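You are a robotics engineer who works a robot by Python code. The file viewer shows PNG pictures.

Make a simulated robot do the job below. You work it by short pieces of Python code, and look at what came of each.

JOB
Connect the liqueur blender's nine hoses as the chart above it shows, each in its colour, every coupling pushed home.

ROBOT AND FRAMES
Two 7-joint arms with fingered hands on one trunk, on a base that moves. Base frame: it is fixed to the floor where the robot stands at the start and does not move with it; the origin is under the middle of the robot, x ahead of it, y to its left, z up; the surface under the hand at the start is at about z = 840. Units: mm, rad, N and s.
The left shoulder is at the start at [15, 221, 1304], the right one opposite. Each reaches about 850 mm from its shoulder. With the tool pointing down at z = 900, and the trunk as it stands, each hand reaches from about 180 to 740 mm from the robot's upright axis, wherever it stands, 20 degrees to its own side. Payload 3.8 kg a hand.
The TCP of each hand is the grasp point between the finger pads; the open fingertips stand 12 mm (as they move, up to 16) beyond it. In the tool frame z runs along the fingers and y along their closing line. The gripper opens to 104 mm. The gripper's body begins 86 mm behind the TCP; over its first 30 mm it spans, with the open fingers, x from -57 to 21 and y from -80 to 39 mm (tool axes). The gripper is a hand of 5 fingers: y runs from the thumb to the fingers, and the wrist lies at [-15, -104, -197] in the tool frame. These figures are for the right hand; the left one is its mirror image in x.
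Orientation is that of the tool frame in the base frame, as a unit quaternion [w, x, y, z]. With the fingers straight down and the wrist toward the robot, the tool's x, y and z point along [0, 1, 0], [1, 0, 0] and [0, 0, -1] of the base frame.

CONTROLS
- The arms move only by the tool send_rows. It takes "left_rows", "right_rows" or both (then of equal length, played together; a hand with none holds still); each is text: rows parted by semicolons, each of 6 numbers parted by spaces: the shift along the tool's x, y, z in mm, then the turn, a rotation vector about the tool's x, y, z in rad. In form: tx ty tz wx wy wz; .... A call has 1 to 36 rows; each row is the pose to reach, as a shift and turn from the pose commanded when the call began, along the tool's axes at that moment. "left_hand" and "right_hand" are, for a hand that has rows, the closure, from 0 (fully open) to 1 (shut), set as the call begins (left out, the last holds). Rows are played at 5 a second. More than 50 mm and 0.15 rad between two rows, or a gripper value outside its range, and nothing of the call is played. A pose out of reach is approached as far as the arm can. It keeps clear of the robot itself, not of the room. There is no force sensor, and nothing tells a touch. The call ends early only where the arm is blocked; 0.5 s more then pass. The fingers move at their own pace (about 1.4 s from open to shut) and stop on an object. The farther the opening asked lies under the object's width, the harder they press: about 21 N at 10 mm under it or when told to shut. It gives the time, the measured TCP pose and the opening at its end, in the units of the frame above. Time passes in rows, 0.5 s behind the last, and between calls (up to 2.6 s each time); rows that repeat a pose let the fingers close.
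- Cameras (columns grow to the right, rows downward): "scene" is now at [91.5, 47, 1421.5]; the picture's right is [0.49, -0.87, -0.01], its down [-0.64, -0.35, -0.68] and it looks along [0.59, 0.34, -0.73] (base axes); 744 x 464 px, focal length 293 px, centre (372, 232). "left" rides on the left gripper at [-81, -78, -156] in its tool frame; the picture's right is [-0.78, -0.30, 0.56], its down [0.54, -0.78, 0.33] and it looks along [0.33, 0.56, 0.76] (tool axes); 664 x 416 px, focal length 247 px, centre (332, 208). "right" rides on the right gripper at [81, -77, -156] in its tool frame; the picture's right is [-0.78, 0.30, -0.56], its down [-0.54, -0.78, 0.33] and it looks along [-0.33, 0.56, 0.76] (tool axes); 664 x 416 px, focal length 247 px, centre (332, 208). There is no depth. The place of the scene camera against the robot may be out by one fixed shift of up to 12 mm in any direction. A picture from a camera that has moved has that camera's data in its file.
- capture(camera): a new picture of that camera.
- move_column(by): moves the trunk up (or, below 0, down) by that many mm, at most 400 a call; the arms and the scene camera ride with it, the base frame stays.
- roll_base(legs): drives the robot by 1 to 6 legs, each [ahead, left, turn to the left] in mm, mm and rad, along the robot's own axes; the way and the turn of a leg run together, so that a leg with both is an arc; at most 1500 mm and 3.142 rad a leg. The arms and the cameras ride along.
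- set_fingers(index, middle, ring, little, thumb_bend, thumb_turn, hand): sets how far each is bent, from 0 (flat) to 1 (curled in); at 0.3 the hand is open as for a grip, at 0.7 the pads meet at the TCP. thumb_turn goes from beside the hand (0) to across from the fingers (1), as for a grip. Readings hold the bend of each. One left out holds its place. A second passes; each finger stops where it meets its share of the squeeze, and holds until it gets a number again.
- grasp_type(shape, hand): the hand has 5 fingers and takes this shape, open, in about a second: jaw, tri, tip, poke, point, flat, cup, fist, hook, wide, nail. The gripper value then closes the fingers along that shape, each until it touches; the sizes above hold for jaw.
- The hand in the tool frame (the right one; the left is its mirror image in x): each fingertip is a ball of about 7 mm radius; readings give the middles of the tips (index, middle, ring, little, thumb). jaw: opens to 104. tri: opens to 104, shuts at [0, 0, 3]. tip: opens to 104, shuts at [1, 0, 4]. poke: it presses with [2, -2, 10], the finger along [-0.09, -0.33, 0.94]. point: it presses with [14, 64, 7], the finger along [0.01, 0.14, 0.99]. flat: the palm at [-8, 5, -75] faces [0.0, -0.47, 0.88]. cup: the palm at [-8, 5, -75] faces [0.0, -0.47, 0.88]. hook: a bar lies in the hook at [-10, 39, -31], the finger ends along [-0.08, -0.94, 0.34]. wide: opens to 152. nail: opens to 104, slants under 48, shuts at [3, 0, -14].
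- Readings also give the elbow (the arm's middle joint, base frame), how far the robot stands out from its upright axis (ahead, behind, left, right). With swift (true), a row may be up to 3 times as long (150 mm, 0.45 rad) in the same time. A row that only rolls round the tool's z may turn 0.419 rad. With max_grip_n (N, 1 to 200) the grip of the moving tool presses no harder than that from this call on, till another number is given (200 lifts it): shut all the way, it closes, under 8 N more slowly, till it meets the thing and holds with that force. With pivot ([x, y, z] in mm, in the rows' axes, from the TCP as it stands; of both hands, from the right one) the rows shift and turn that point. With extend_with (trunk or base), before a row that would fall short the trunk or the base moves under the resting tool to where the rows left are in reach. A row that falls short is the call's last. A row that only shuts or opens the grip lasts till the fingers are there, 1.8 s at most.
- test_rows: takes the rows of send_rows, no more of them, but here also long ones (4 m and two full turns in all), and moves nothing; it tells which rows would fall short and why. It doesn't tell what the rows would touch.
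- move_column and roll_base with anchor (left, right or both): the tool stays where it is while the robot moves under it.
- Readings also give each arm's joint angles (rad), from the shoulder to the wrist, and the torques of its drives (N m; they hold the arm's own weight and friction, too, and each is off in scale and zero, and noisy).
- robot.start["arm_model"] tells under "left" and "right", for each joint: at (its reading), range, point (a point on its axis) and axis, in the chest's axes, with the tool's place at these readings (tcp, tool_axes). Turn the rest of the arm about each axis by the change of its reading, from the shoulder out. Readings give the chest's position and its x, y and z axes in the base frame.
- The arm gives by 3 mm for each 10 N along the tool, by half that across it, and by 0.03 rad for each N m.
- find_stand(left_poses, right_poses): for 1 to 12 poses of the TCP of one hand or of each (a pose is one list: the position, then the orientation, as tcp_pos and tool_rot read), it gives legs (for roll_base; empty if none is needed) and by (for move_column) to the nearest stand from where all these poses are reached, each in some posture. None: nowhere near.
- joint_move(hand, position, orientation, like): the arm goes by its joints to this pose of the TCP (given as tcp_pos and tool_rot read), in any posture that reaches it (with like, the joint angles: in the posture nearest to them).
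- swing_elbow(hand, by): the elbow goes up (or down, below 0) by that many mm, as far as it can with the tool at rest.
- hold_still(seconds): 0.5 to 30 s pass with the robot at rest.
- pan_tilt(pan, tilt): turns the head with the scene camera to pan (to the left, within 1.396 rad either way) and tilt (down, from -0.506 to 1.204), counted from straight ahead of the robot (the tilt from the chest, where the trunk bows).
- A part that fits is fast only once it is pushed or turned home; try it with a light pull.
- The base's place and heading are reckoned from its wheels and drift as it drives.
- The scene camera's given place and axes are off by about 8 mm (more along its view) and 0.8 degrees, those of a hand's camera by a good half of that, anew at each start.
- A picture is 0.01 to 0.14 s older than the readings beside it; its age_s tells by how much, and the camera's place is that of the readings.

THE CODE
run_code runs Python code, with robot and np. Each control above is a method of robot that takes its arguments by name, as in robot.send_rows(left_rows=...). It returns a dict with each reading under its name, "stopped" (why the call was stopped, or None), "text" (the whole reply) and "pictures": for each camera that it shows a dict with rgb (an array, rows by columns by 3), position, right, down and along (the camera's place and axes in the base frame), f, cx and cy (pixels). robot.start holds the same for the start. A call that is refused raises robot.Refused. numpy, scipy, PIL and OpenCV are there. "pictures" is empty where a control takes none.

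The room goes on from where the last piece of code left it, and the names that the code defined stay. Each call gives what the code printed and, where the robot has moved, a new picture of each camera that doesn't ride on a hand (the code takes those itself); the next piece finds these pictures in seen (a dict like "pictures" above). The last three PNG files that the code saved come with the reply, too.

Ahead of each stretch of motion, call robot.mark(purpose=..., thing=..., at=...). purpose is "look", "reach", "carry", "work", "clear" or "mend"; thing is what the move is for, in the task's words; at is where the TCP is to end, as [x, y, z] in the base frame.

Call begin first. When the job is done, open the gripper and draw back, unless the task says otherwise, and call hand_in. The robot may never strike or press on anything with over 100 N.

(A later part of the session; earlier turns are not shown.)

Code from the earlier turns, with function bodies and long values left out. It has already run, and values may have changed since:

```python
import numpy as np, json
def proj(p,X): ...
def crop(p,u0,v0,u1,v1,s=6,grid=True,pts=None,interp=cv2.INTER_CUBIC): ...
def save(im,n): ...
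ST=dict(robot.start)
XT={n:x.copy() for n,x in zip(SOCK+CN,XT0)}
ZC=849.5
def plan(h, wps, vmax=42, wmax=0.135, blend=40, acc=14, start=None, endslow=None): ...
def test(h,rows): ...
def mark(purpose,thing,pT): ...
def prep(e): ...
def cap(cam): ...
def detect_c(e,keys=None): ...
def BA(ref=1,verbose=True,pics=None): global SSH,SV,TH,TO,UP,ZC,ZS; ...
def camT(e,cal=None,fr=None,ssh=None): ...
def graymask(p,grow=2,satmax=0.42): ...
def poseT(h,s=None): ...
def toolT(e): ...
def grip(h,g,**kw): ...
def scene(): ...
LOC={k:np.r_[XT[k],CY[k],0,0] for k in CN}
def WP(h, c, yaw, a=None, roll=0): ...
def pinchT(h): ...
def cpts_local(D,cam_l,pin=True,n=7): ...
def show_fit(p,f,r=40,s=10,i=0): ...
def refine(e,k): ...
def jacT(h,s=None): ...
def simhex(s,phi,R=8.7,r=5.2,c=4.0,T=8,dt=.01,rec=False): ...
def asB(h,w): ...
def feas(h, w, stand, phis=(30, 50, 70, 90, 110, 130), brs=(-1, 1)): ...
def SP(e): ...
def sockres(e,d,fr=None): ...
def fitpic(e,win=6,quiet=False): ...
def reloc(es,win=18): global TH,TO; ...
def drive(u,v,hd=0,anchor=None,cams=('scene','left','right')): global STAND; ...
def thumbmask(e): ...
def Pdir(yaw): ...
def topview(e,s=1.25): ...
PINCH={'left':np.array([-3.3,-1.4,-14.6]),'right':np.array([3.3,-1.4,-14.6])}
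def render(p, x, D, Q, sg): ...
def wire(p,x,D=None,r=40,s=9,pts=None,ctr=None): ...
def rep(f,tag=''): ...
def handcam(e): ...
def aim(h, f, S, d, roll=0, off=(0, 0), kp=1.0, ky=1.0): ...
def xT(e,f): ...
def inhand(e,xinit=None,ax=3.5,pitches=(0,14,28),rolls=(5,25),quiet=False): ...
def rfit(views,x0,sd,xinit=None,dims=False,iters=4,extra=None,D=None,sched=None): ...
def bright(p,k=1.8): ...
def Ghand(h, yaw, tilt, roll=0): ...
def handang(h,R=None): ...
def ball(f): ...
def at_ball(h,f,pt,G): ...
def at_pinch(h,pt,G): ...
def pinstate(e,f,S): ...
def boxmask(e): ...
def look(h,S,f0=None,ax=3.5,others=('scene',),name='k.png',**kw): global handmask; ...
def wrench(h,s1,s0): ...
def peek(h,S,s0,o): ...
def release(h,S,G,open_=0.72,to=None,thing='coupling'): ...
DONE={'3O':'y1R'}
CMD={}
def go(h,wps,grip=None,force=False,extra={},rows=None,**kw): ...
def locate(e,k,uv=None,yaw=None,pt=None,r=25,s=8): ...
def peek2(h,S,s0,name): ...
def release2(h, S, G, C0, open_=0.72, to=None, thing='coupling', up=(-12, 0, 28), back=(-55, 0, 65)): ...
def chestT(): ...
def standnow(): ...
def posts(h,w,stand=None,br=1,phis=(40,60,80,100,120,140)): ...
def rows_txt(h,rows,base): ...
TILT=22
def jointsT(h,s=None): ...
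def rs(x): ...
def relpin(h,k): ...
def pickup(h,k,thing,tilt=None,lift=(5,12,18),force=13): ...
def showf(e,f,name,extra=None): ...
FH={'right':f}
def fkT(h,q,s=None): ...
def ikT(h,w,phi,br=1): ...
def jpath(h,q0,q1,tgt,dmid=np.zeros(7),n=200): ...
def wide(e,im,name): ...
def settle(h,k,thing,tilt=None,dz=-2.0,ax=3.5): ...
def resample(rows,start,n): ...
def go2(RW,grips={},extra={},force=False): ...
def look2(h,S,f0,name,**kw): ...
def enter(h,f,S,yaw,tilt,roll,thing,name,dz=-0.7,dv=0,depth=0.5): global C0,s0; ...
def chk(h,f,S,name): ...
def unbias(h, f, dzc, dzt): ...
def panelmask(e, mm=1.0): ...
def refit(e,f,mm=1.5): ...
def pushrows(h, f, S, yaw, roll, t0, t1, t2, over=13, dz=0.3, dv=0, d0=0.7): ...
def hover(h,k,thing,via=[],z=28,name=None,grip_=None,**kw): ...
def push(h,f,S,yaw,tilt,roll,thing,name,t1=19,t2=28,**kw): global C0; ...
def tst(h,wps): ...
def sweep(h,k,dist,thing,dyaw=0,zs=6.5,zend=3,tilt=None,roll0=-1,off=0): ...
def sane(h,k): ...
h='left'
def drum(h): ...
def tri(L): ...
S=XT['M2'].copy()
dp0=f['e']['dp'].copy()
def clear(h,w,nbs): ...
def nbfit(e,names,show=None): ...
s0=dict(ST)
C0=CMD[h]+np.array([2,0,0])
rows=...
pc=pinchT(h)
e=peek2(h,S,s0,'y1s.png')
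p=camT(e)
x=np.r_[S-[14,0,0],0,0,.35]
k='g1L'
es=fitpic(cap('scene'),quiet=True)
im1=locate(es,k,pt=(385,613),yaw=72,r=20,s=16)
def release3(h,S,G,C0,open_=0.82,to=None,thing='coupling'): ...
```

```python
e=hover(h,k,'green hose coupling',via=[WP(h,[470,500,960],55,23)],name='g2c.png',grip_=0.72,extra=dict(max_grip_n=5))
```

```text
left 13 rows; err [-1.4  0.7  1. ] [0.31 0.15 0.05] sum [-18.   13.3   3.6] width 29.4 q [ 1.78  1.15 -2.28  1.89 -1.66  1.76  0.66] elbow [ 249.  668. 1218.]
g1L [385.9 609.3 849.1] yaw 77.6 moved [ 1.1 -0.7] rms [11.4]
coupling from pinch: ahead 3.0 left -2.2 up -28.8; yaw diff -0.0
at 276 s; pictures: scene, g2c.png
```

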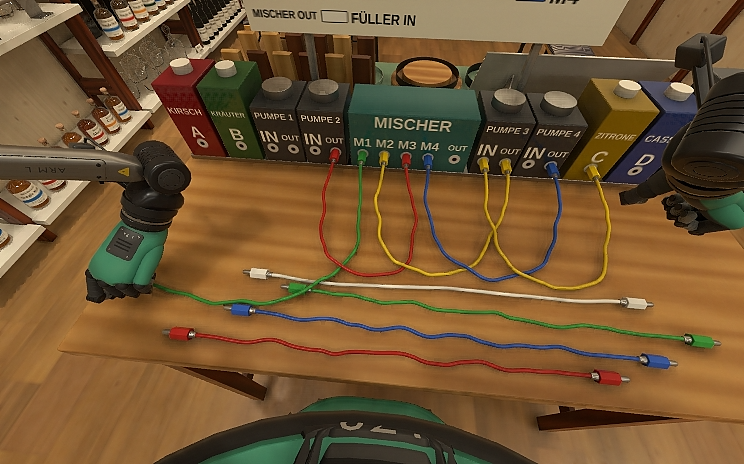

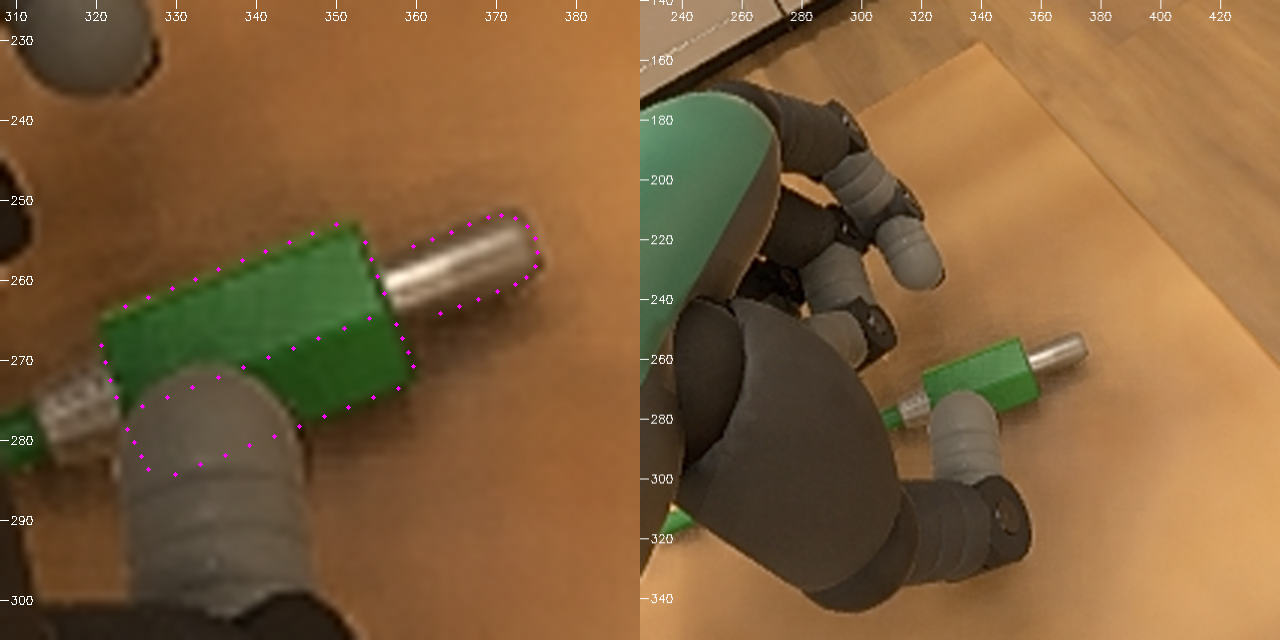

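```python
settle(h,k,'green hose coupling',ax=5.5,dz=-2.5)
d=LOC[k][:3]-pinchT(h)
if abs(d@Pdir(np.degrees(LOC[k][3])+90))<3 and d[2]>-1.6:
    e,f=pickup(h,k,'green hose coupling');showf(e,f,'g2d.png');FH[h]=f
```

```text
left 5 rows; err [ 0.  -0.7  1.8] [-0.13 -0.08  0.19] sum [-18.   12.6   5.4] width 29.5 q [ 1.66  1.1  -2.23  1.83 -1.68  1.7   0.66] elbow [ 258.  663. 1203.]
coupling from pinch: ahead 6.2 left 0.2 up 0.7; yaw diff -0.2
width 17.4 tips [-3.3, 14.2, -12.6] [-2.4, -17.9, -14.2] [0.73, 0.93, 0.95, 0.96, 0.5, 1.0]
left 3 rows; err [-0.3  0.1 -0.8] [-0.06  0.29 -0.09] sum [-18.3  12.7   4.6] width 13.2 q [ 1.7   1.13 -2.22  1.87 -1.67  1.74  0.66] elbow [ 252.  663. 1208.]
 lifted: width 13.2 [-3.0, 12.9, -13.7] [-3.4, -15.7, -14.8]
   starts: [(12.0, -3, 11), (12.1, -6, 11), (12.2, -6, 11), (12.2, -4, 11), (17.4, -6, 49), (17.9, 0, 40)]
hand tip [37.1  0.3 -4.2] [ 7.2  0.8 -2.5] ypr [-1.  -3.2 10.7] sd [0.1 0.2 0.4] [0.4 0.7 0.5] rms [12.2]
at 280 s; pictures: scene, g2d.png
```

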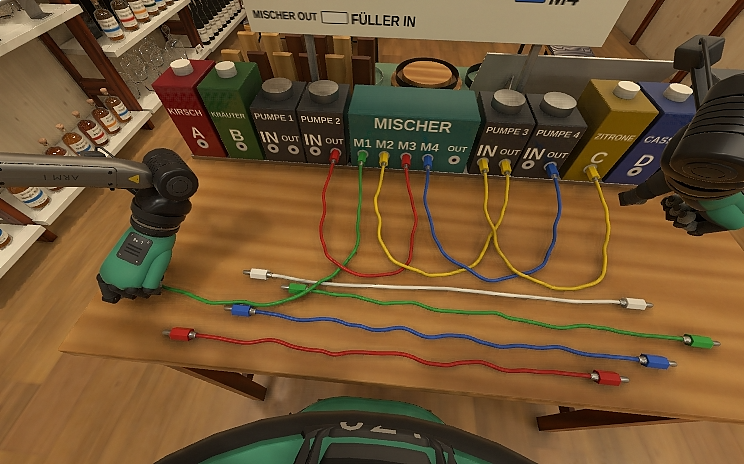

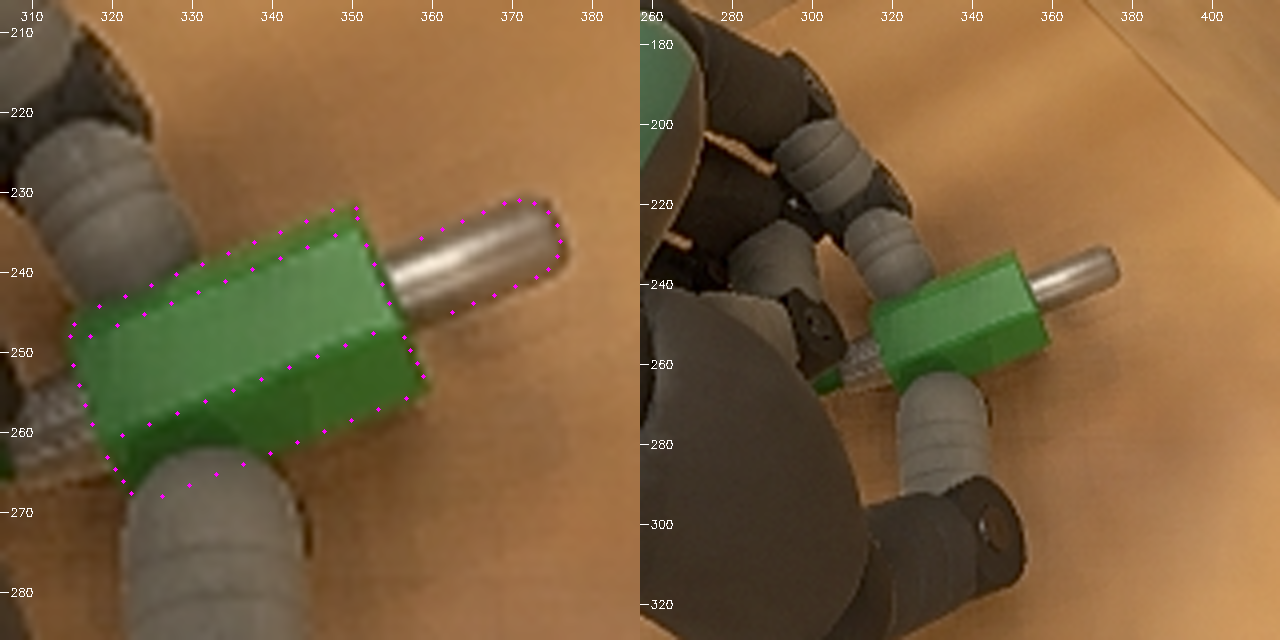

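```python
grip(h,1.0,max_grip_n=15)
S=XT['1O'].copy();f['x'][4]=np.radians(0);f['x'][2]=-1;ROLL=0;G=Ghand(h,0,24,ROLL)
mark('carry','green hose coupling',S+[-20,0,0])
go(h,[WP(h,[400,598,940],72,28),WP(h,[505,545,972],45,28),WP(h,[600,445,945],12,25),at_ball(h,f,S+[-38,4,10],Ghand(h,2,24,ROLL)),at_ball(h,f,S+[-17,0,1],G)],vmax=32,acc=10,blend=35,endslow=(10,6))
f=look2(h,S,f,'g2e.png');print(ST[h+'_fingertips'][0],ST[h+'_fingertips'][4])
```

```text
width 12.0 tips [-2.9, 13.1, -13.2] [-2.9, -15.2, -15.5] [0.74, 1.0, 1.0, 1.0, 0.5, 1.0]
left 18 rows; err [ 0.6  0.9 -1.9] [0.01 0.27 0.42] sum [-17.7  13.6   2.7] width 10.4 q [ 1.68  0.48 -2.15  1.48 -2.13  1.45 -0.24] elbow [ 379.  522. 1212.]
  left sockets ['1I', '1O', '2I'] rms 0.01 dp [ 0.4 -0.9  0.8] [ 0.3  0.2 -0.2]
hand tip [38.1  1.3 -2.4] [ 8.1  1.1 -1.4] ypr [ 0.3 -1.9 12.2] sd [0.1 0.2 0.4] [0.3 0.5 0.5] rms [17.] 
  tip-socket [-10.9   2.3  -2.8] pin yaw,pitch [0.7 6.8] pinch-socket [-48.9   0.8  -5.8] hand [ 0.4 23.8 -0. ]
[-3.6, 11.5, -12.2] [-4.0, -14.7, -15.0]
at 284 s; pictures: scene, g2e.png
```

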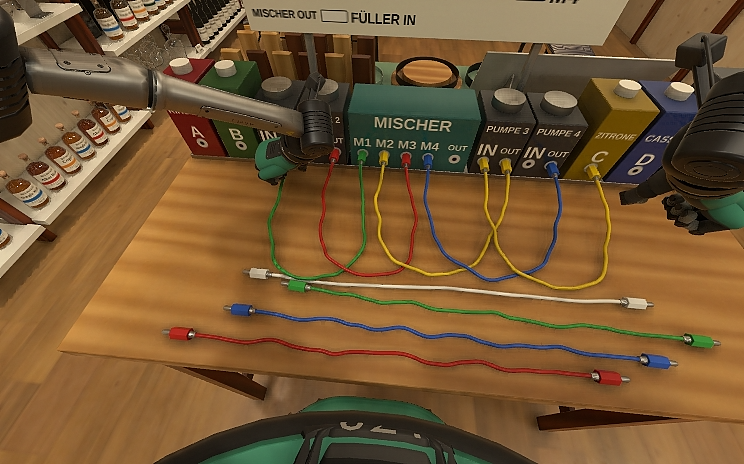

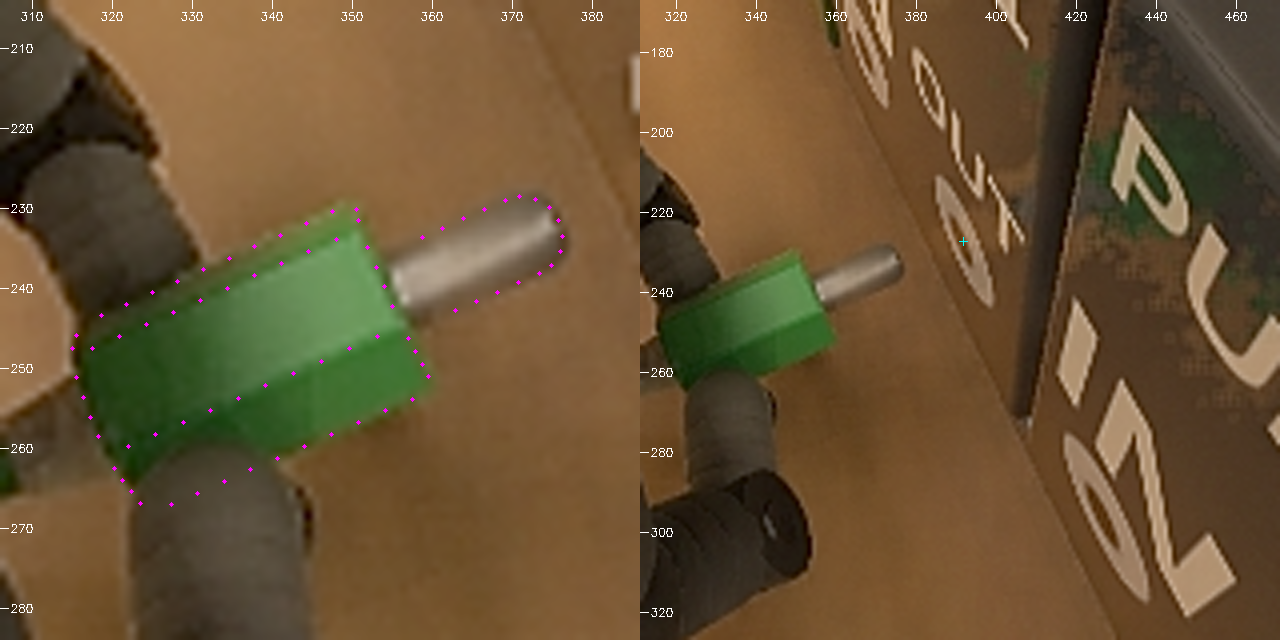

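```python
e=enter(h,f,S,0,24,ROLL,'green hose coupling','g2f.png',dz=0.2,depth=1.2)
```

```text
left 5 rows; err [-1.9  0.2  1.3] [-0.07 -0.17 -0.08] sum [-19.6  13.8   4. ] width 10.6 q [ 1.68  0.45 -2.14  1.43 -2.13  1.44 -0.27] elbow [ 382.  515. 1212.]
  tip-socket [ 2.3 -0.3  1.3] pin yaw,pitch [0.2 7.3] pinch-socket [-35.7  -1.6  -1.9] hand [-0.1 24.2  0.1]
[0.4 0.4 0.7] [-3.7, 12.9, -13.4] [-4.3, -14.2, -15.0]
at 285 s; pictures: scene, g2f.png
```

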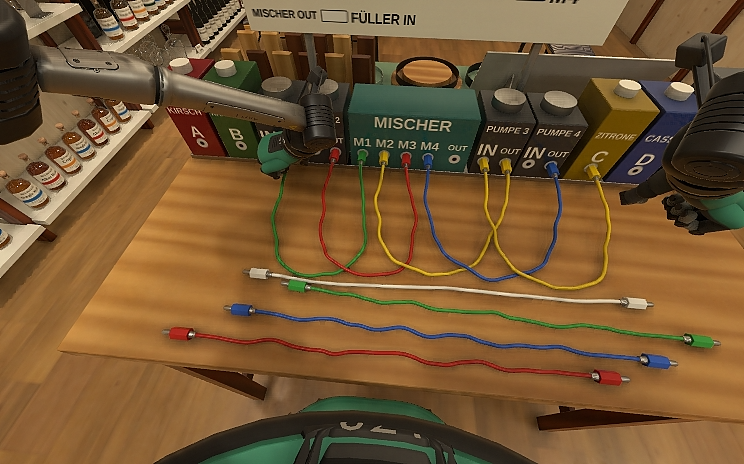

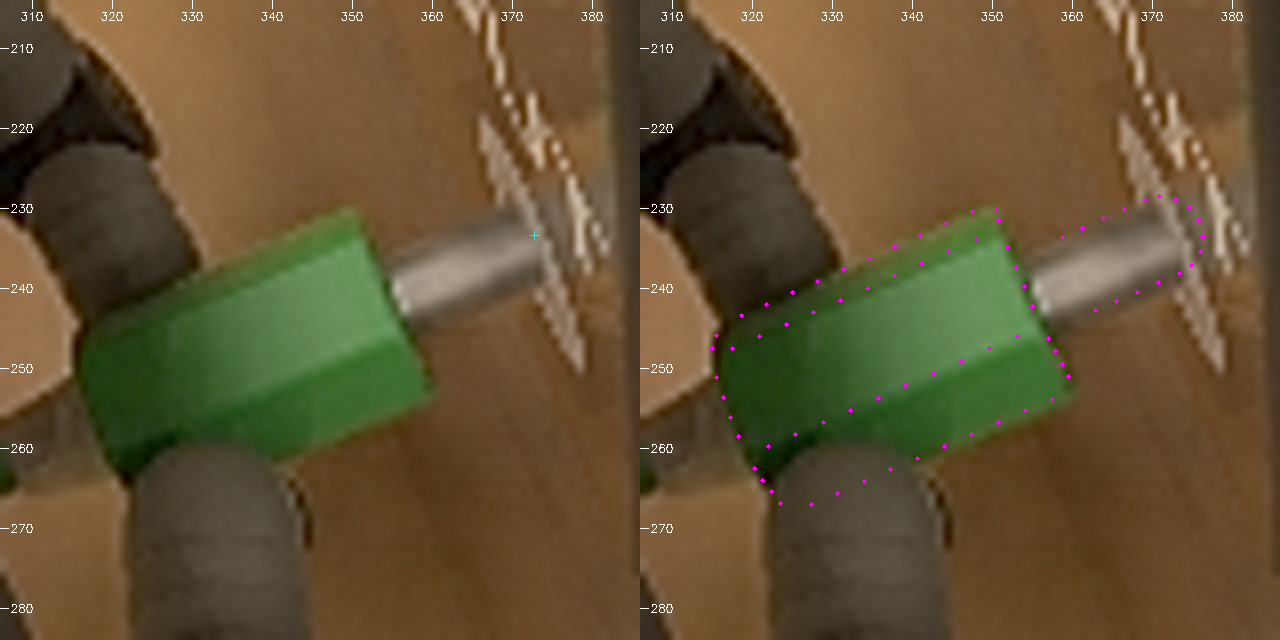

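```python
e=push(h,f,S,0,24,ROLL,'green hose coupling','g2g.png',t1=20,t2=27,dz=0.3,d0=0)
es=fitpic(cap('scene'),quiet=True);save(topview(es),'g2h.png')
```

```text
left 9 rows; err [-7.5  0.7 -0.9] [-0.1   0.29  0.14] sum [-27.1  14.5   3.1] width 10.6 q [ 1.68  0.41 -2.16  1.34 -2.12  1.39 -0.26] elbow [ 390.  507. 1212.]
pinch-socket [-16.8  -1.3   0.2] force [23.5  1.7 -1. ] w 10.6 [-4.6, 11.5, -12.6] [0.3, -13.6, -17.6]
at 288 s; pictures: scene, g2g.png, g2h.png
```

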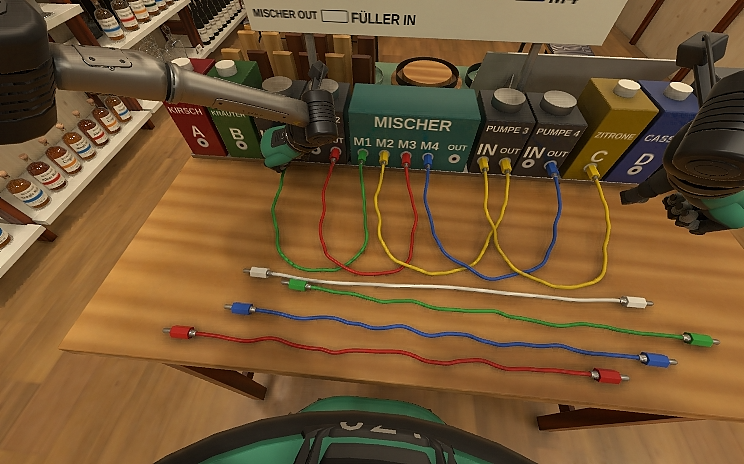

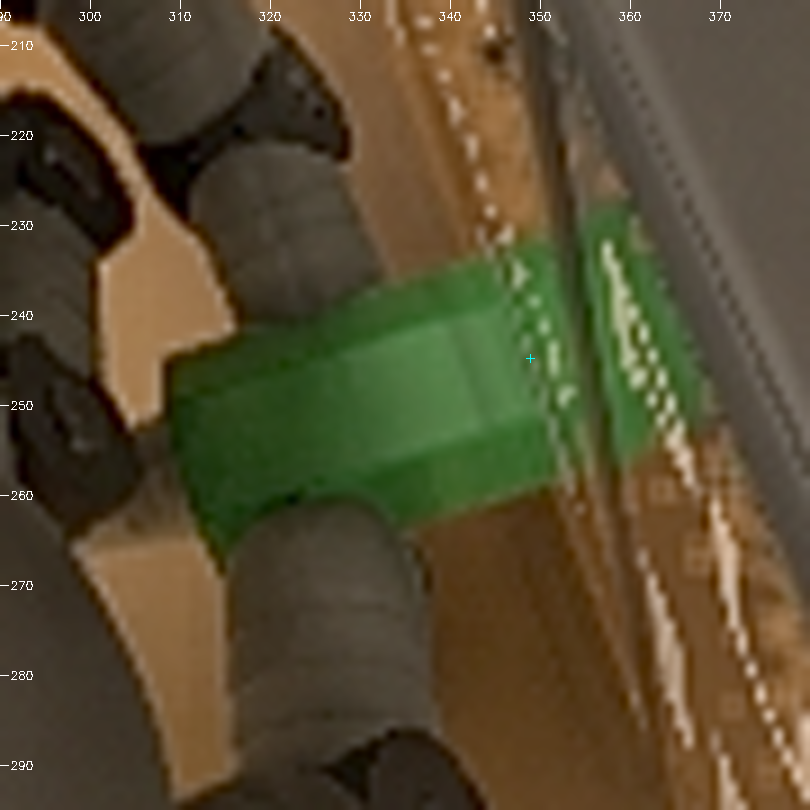

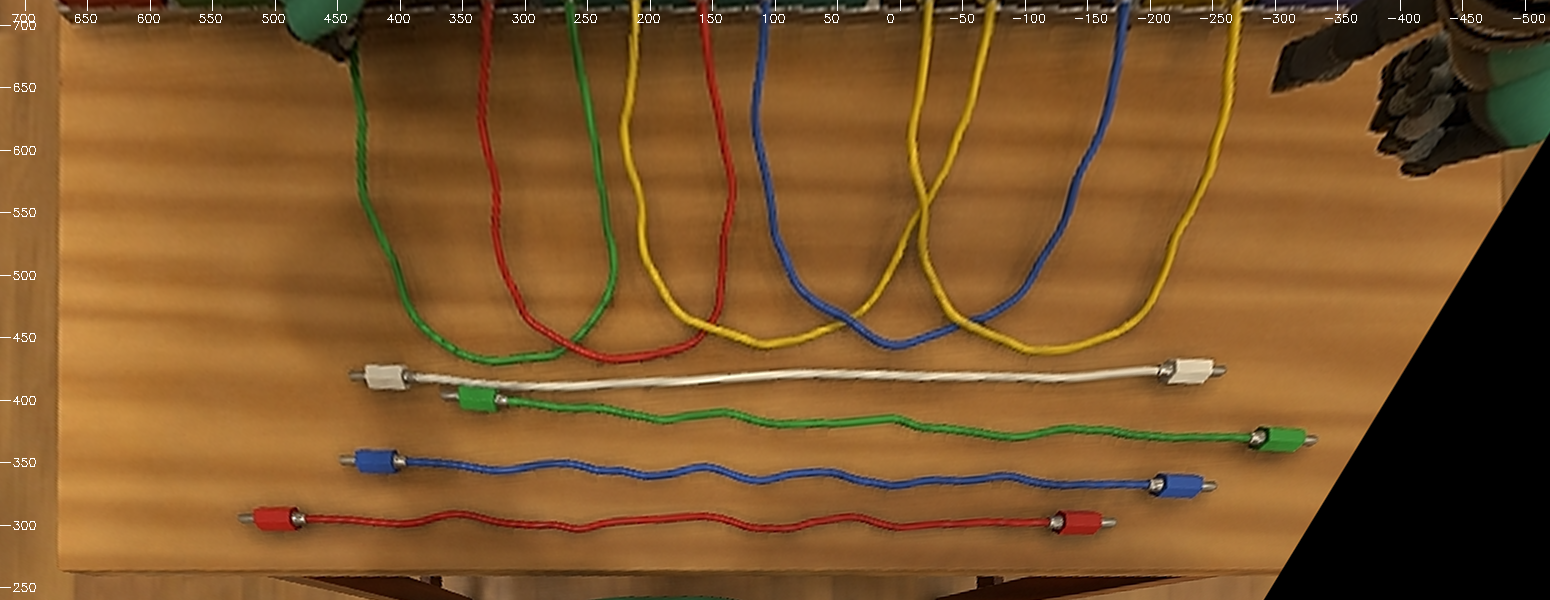

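```python
DONE['1O']='g1L'
release2('left',S,Ghand('left',0,27,ROLL),C0,to=[WP('left',[520,620,1000],55,22)],thing='green hose coupling')
h='right';k='wL';es=fitpic(cap('scene'),quiet=True);im1=locate(es,k,r=20,s=16)
c=LOC[k][:3].copy();yw=np.degrees(LOC[k][3]);pk=c-3.5*Pdir(yw)
via=[WP(h,[500,80,1010],30,22),WP(h,[450,320,965],72,22)]
rows=plan(h,via+[WP(h,pk+[0,0,63],yw,TILT,-1),WP(h,pk+[0,0,-2],yw,TILT,-1)],vmax=44);print(len(rows),test(h,rows));posts(h,rows[-1])
```

```text
left 18 rows; err [ 8.7  2.3 -0.4] [ 0.01 -0.27 -0.08] sum [-18.4  16.8   2.7] width 29.7 q [ 1.94  1.02 -2.12  1.69 -1.78  1.92  0.11] elbow [ 280.  646. 1255.]
wL [416.8 408.  849.1] yaw 88.5 moved [-1.4 -0.2] rms [15.3]
19 (True, 'every row is in reach')
   40 (array([ 0.65, -0.03, -1.41,  1.72,  3.05,  1.44, -1.5 ]), 'm-0.18', 'd450', array([279.,  -2., 956.]))
   60 (array([ 0.92, -0.01, -1.61,  1.72, -3.03,  1.44, -1.24]), 'm-0.16', 'd450', array([ 335.,   -6., 1004.]))
   80 (array([ 1.2 , -0.05, -1.82,  1.72, -2.82,  1.38, -1.  ]), 'm0.04', 'd450', array([ 376.,    5., 1065.]))
   100 (array([ 1.46, -0.14, -2.01,  1.72, -2.63,  1.28, -0.76]), 'm0.23', 'd450', array([ 396.,   30., 1132.]))
   120 (array([ 1.71, -0.28, -2.17,  1.72, -2.47,  1.14, -0.54]), 'm0.12', 'd450', array([ 393.,   66., 1197.]))
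   140 (array([ 1.94, -0.45, -2.3 ,  1.72, -2.32,  0.97, -0.33]), 'm-0.05', 'd450', array([ 367.,  109., 1252.]))
at 292 s; pictures: scene
```

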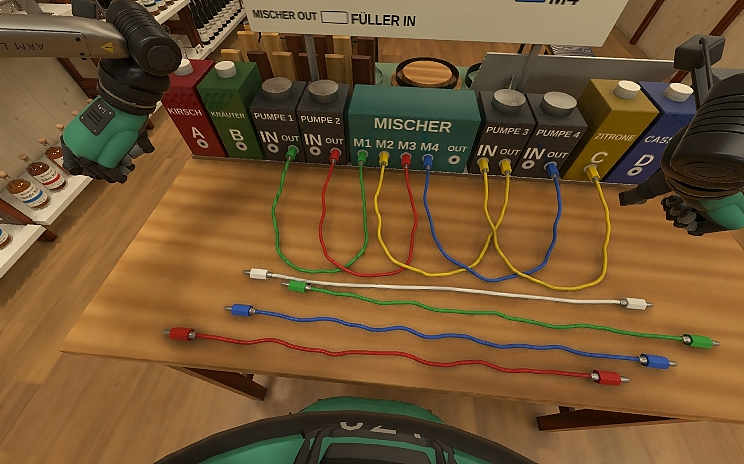

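```python
e=hover(h,k,'white hose coupling',via=via,name='w1.png',grip_=0.72,vmax=44,extra=dict(max_grip_n=5))
```

```text
right 18 rows; err [ 4.  -1.5  0.5] [-0.28  0.08  0.01] sum [ 5.4 -2.7 -2.7] width 28.4 q [ 1.39 -0.07 -1.92  1.75 -2.66  1.32 -0.87] elbow [ 393.   16. 1134.]
wL [416.2 408.3 849.1] yaw 88.0 moved [-0.6  0.4] rms [9.7]
coupling from pinch: ahead 5.5 left 5.5 up -28.4; yaw diff -0.5
at 296 s; pictures: scene, w1.png
```

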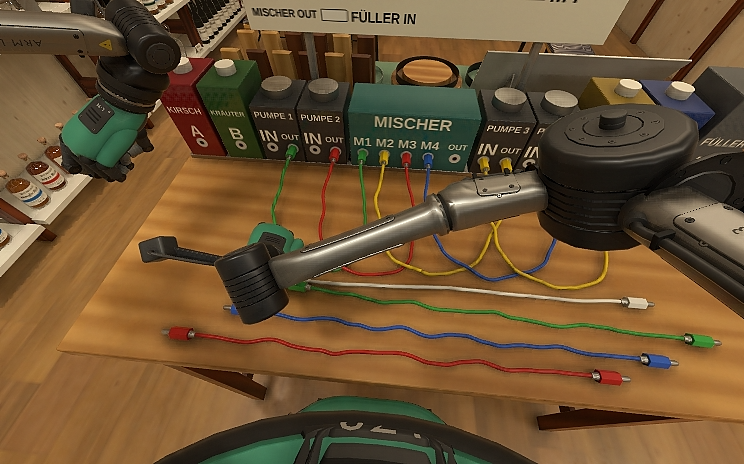

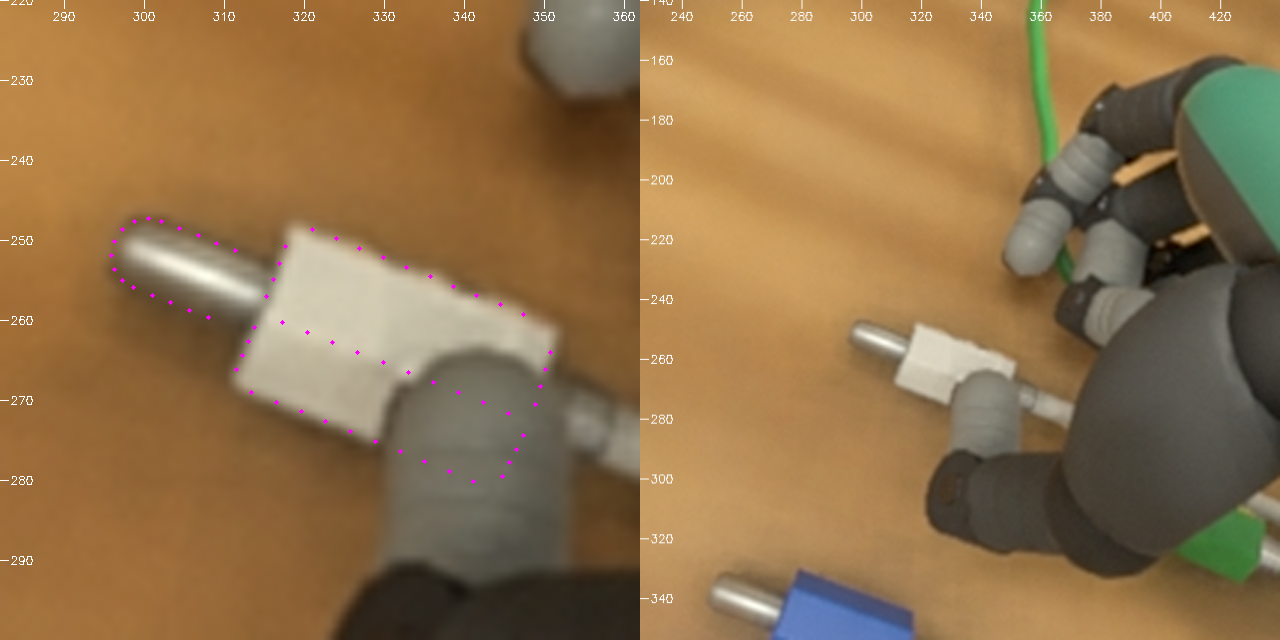

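```python
def settle(h,k,thing,tilt=None,dz=-2.2,ax=5.5):
    tilt=TILT if tilt is None else tilt
    c=LOC[k][:3].copy();yw=np.degrees(LOC[k][3]);pk=c-ax*Pdir(yw);mark('reach',thing,pk)
    via=[WP(h,pk+[0,0,19],yw,tilt,-1)] if pinchT(h)[2]>ZC+21 else []
    go(h,via+[WP(h,pk+[0,0,dz],yw,tilt,-1)],vmax=10,acc=5,wmax=.08,blend=4);relpin(h,k)
    d=LOC[k][:3]-pinchT(h);return abs(d@Pdir(yw+90))<3.2 and d[2]>-1.6
if settle(h,k,'white hose coupling',ax=6):
    e,f=pickup(h,k,'white hose coupling');showf(e,f,'w2.png');FH[h]=f
```

```text
right 5 rows; err [-2.   1.9  1.3] [0.23 0.16 0.02] sum [ 3.4 -0.8 -1.4] width 28.3 q [ 1.2  -0.04 -1.86  1.7  -2.83  1.34 -0.96] elbow [ 371.    7. 1083.]
coupling from pinch: ahead 4.2 left -2.0 up 0.9; yaw diff -0.0
width 14.1 tips [3.3, 13.0, -14.2] [3.2, -15.4, -16.0] [0.74, 0.95, 0.97, 0.98, 0.5, 1.0]
right 3 rows; err [ 0.5 -1.  -1.8] [-0.01 -0.03 -0.01] sum [ 3.9 -1.8 -3.2] width 12.1 q [ 1.2  -0.03 -1.82  1.73 -2.82  1.38 -0.98] elbow [ 370.    5. 1086.]
 lifted: width 12.1 [3.2, 12.6, -12.5] [3.4, -16.1, -15.0]
   starts: [(9.7, -3, -6), (9.7, -3, -6), (9.7, -3, -6), (9.7, -3, -6), (12.3, -3, -54), (12.4, -3, -53)]
hand tip [34.4 -0.7 -0.6] [4.5 0.1 0.9] ypr [-1.6 -3.  -6.4] sd [0.1 0.3 0.5] [0.6 1.  1.1] rms [9.6]
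at 299 s; pictures: scene, w2.png
```

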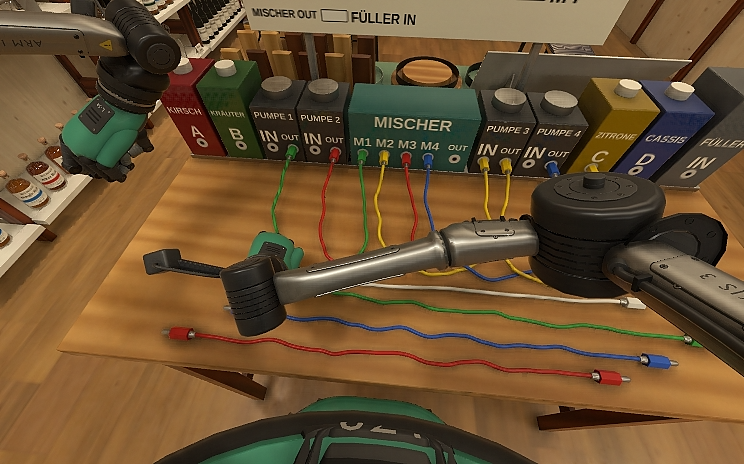

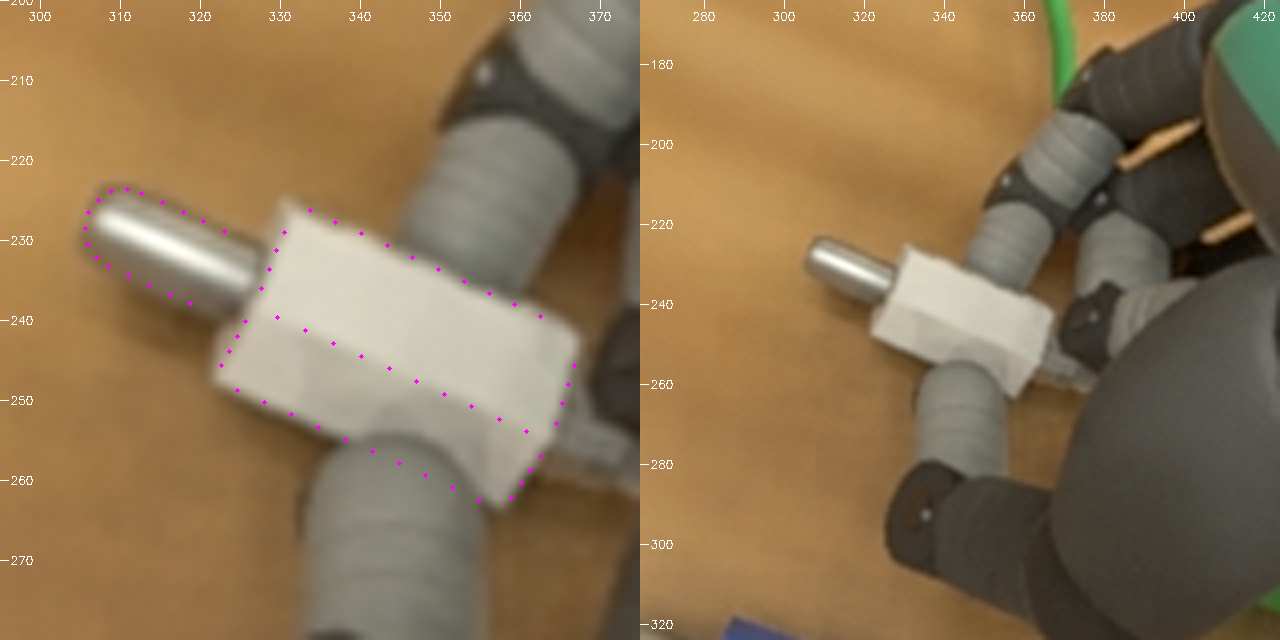

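```python
grip(h,1.0,max_grip_n=15)
S=XT['MO'].copy();f['x'][4]=np.radians(0);ROLL=1;G=Ghand(h,0,24,ROLL)
mark('carry','white hose coupling',S+[-20,0,0])
go(h,[WP(h,[432,398,940],82,27),WP(h,[560,320,965],42,27),WP(h,[618,160,950],8,25),at_ball(h,f,S+[-40,8,14],Ghand(h,1,24,ROLL)),at_ball(h,f,S+[-18,0,1.5],G)],vmax=32,acc=10,blend=35,endslow=(10,6))
f=look2(h,S,f,'w3.png');print(ST[h+'_fingertips'][0],ST[h+'_fingertips'][4])
```

```text
width 11.5 tips [3.6, 12.2, -12.4] [3.4, -16.1, -15.0] [0.74, 1.0, 1.0, 1.0, 0.5, 1.0]
right 21 rows; err [-1.2  0.3 -0.4] [-0.15 -0.16 -0.05] sum [ 2.7 -1.5 -3.6] width 11.0 q [ 1.48  0.32 -1.86  1.36 -2.26  1.66 -0.26] elbow [ 394.  -98. 1163.]
  right sockets ['MO', '4I'] rms 0.02 dp [-0.1 -0.3 -0.1] [-0.   0.3  0.8]
hand tip [34.9 -1.7  0.3] [ 5.  -1.  -0.5] ypr [ -1.4   1.5 -11.2] sd [0.1 0.3 0.5] [0.6 0.9 0.8] rms [15.5] 
  tip-socket [-14.5  -1.    0.7] pin yaw,pitch [-1.6 10.6] pinch-socket [-49.1   0.8  -4.5] hand [-0.1 24.2  0.9]
[3.6, 12.2, -12.4] [3.0, -15.1, -14.7]
at 305 s; pictures: scene, w3.png
```

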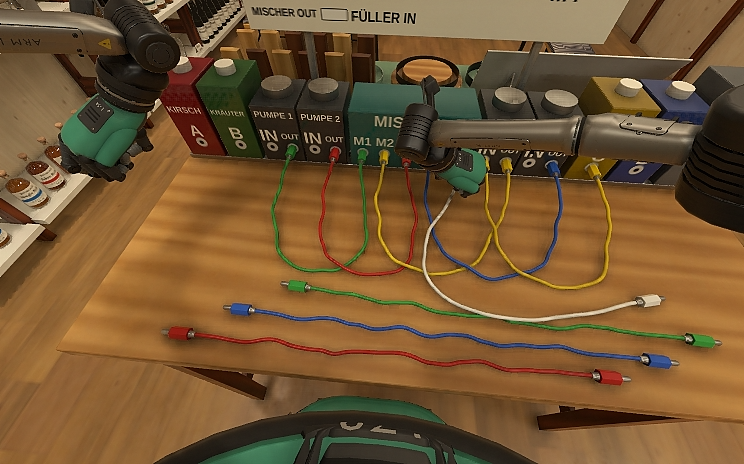

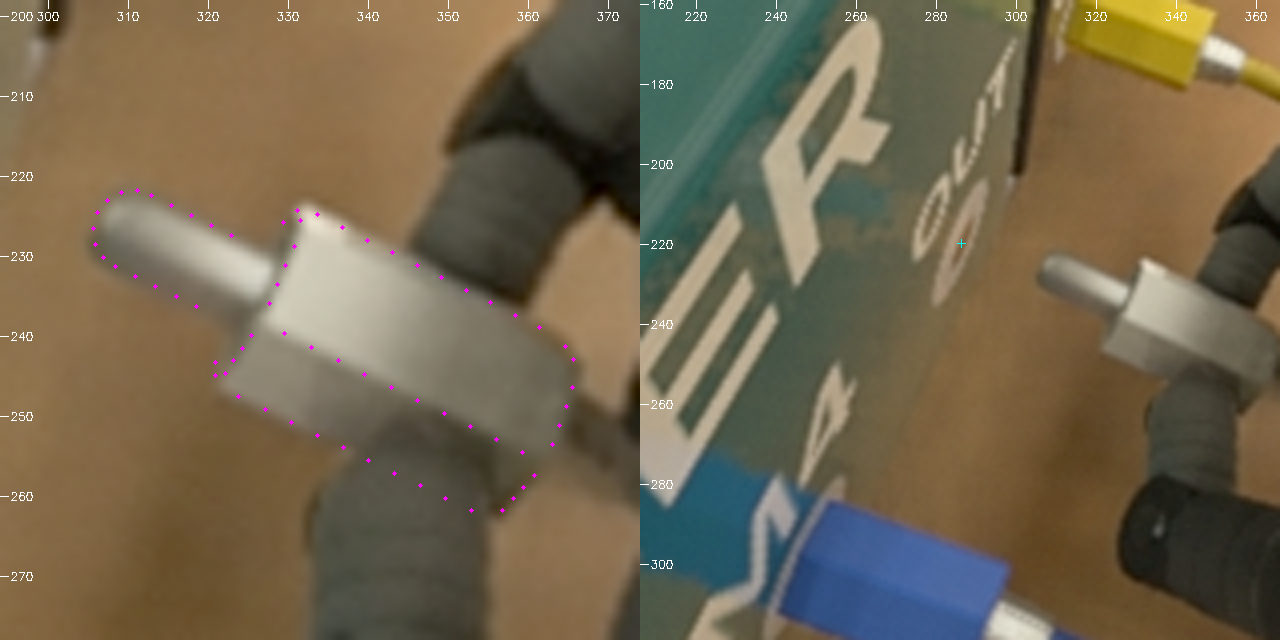

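```python
e=enter(h,f,S,1,24,ROLL,'white hose coupling','w4.png',dz=0,depth=1.2)
```

```text
right 6 rows; err [-1.6 -0.6  1.6] [ 0.27 -0.02 -0.04] sum [ 1.1 -2.1 -2. ] width 11.1 q [ 1.49  0.3  -1.85  1.28 -2.26  1.61 -0.31] elbow [ 397.  -88. 1161.]
  tip-socket [ 2.9 -0.3  1.8] pin yaw,pitch [-0.7 10.4] pinch-socket [-31.7   1.   -3.3] hand [ 1.  24.   1.3]
[ 0.9 -0.7  0.4] [3.6, 12.2, -12.4] [3.0, -15.1, -14.7]
at 307 s; pictures: scene, w4.png
```

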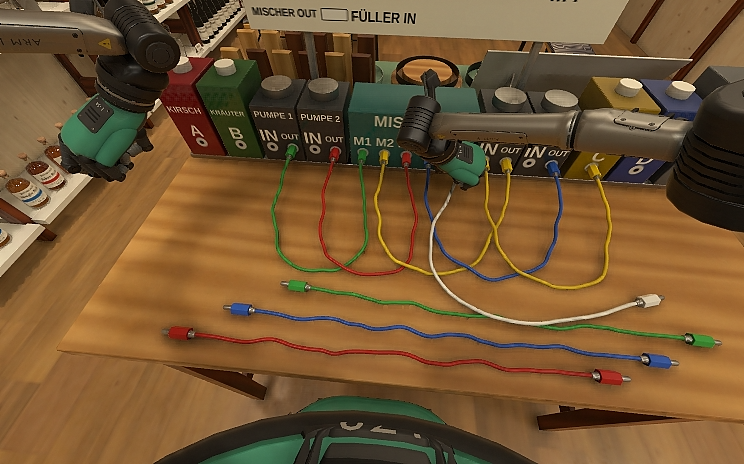

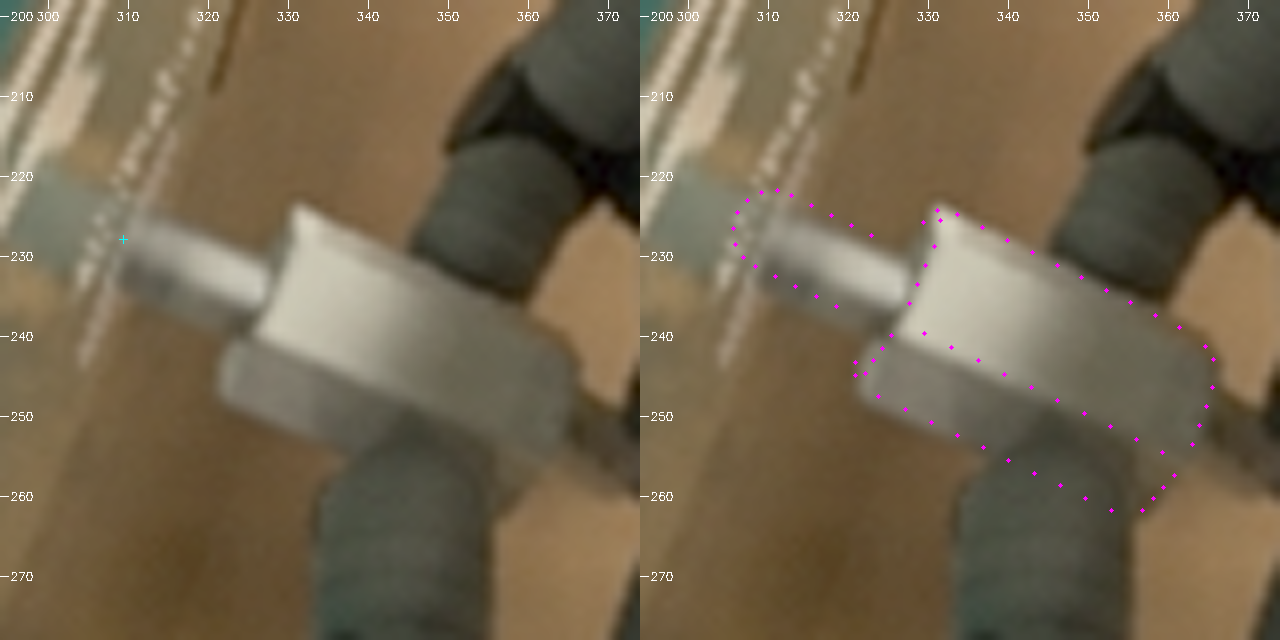

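```python
e=push(h,f,S,1,24,ROLL,'white hose coupling','w5.png',t1=21,t2=29,dz=0.2,d0=0)
es=fitpic(cap('scene'),quiet=True);save(topview(es),'w6.png')
```

```text
right 9 rows; err [-8.1  0.7 -1.4] [-0.32 -0.02 -0.65] sum [-7.  -1.4 -3.4] width 11.1 q [ 1.48  0.26 -1.87  1.22 -2.31  1.58 -0.26] elbow [ 397.  -78. 1162.]
pinch-socket [-13.9   1.4  -1.6] force [14.4  1.8  2.1] w 11.1 [6.2, 11.4, -13.4] [0.0, -12.8, -16.9]
at 309 s; pictures: scene, w5.png, w6.png
```

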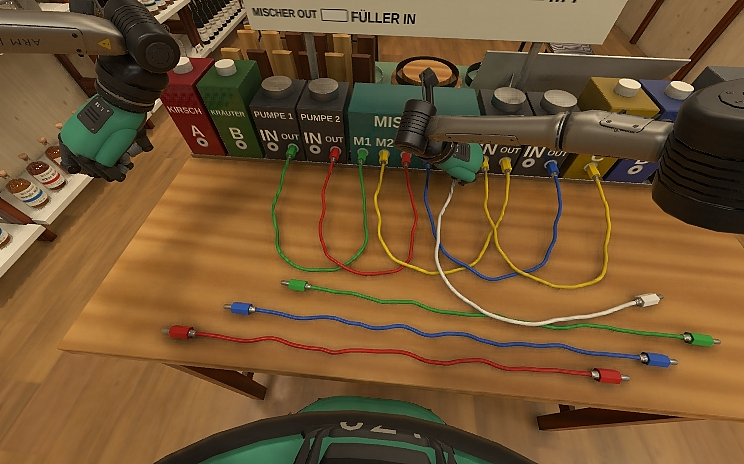

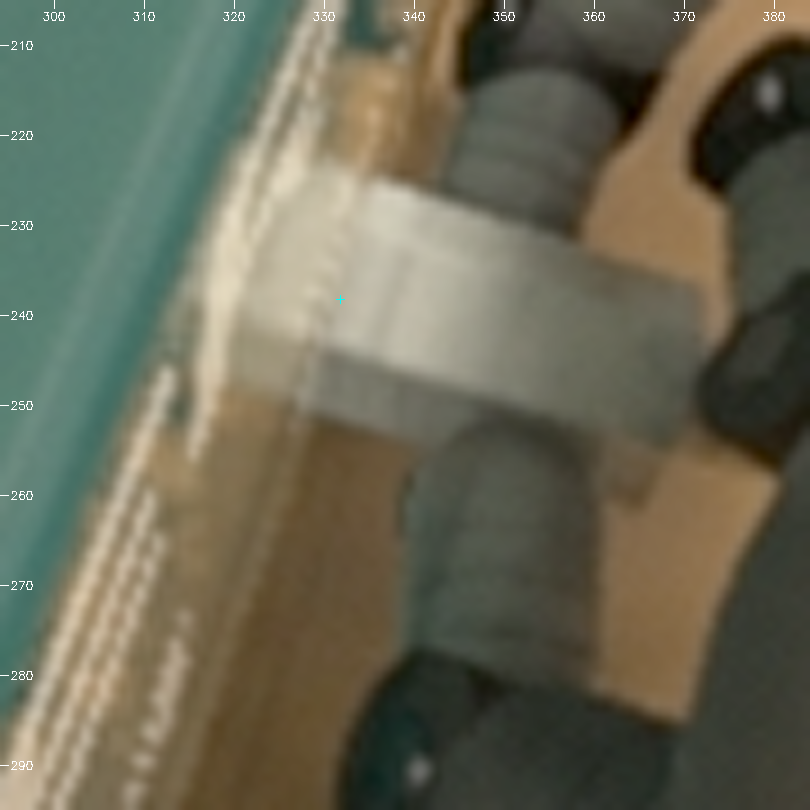

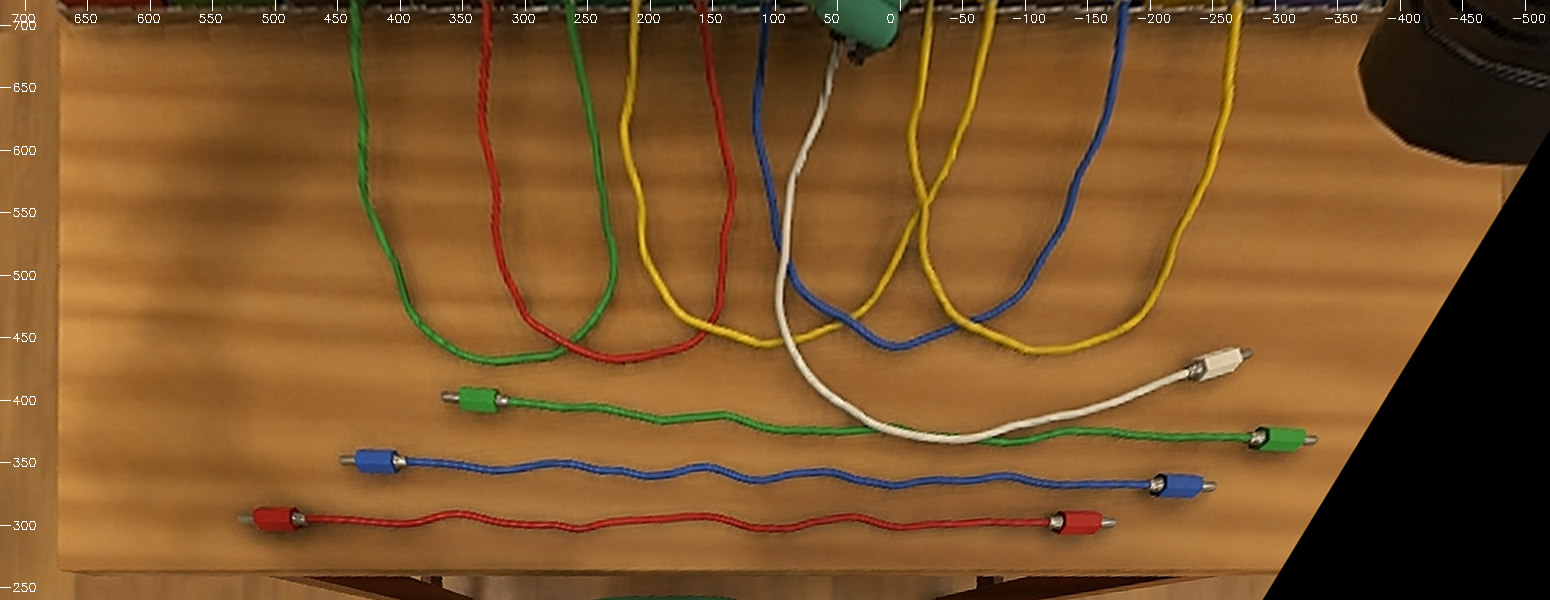

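```python
DONE['MO']='wL';k='wR';im1=locate(es,k,pt=(428,-248),yaw=-72,r=20,s=16)
c=LOC[k][:3].copy();yw=np.degrees(LOC[k][3]);pk=c-5*Pdir(yw)
release2(h,S,Ghand(h,1,29,ROLL),C0,open_=0.72,to=[WP(h,[530,-110,975],-35,24),WP(h,pk+[4,4,70],yw+4,TILT,-1),WP(h,pk+[0,0,29],yw,TILT,-1)],thing='white hose coupling',up=(-8,0,28))
e=fitpic(cap(h),quiet=True);im=locate(e,k,r=40,s=8);relpin(h,k);wide(e,im,'w7.png')
```

```text
wR [ 426.6 -246.6  849.1] yaw -73.1 moved [ 14.8 -22.6] rms [13.3]
right 22 rows; err [12.7 -2.   1.7] [0.07 0.04 0.48] sum [ 5.7 -3.4 -1.7] width 30.0 q [ 1.69  1.12 -2.14  1.77 -1.72  1.8   0.51] elbow [ 266. -287. 1204.]
wR [ 427.7 -246.3  849.1] yaw -73.6 moved [1.1 0.3] rms [8.2]
coupling from pinch: ahead 2.3 left -2.4 up -29.2; yaw diff -1.0
at 314 s; pictures: scene, w7.png
```

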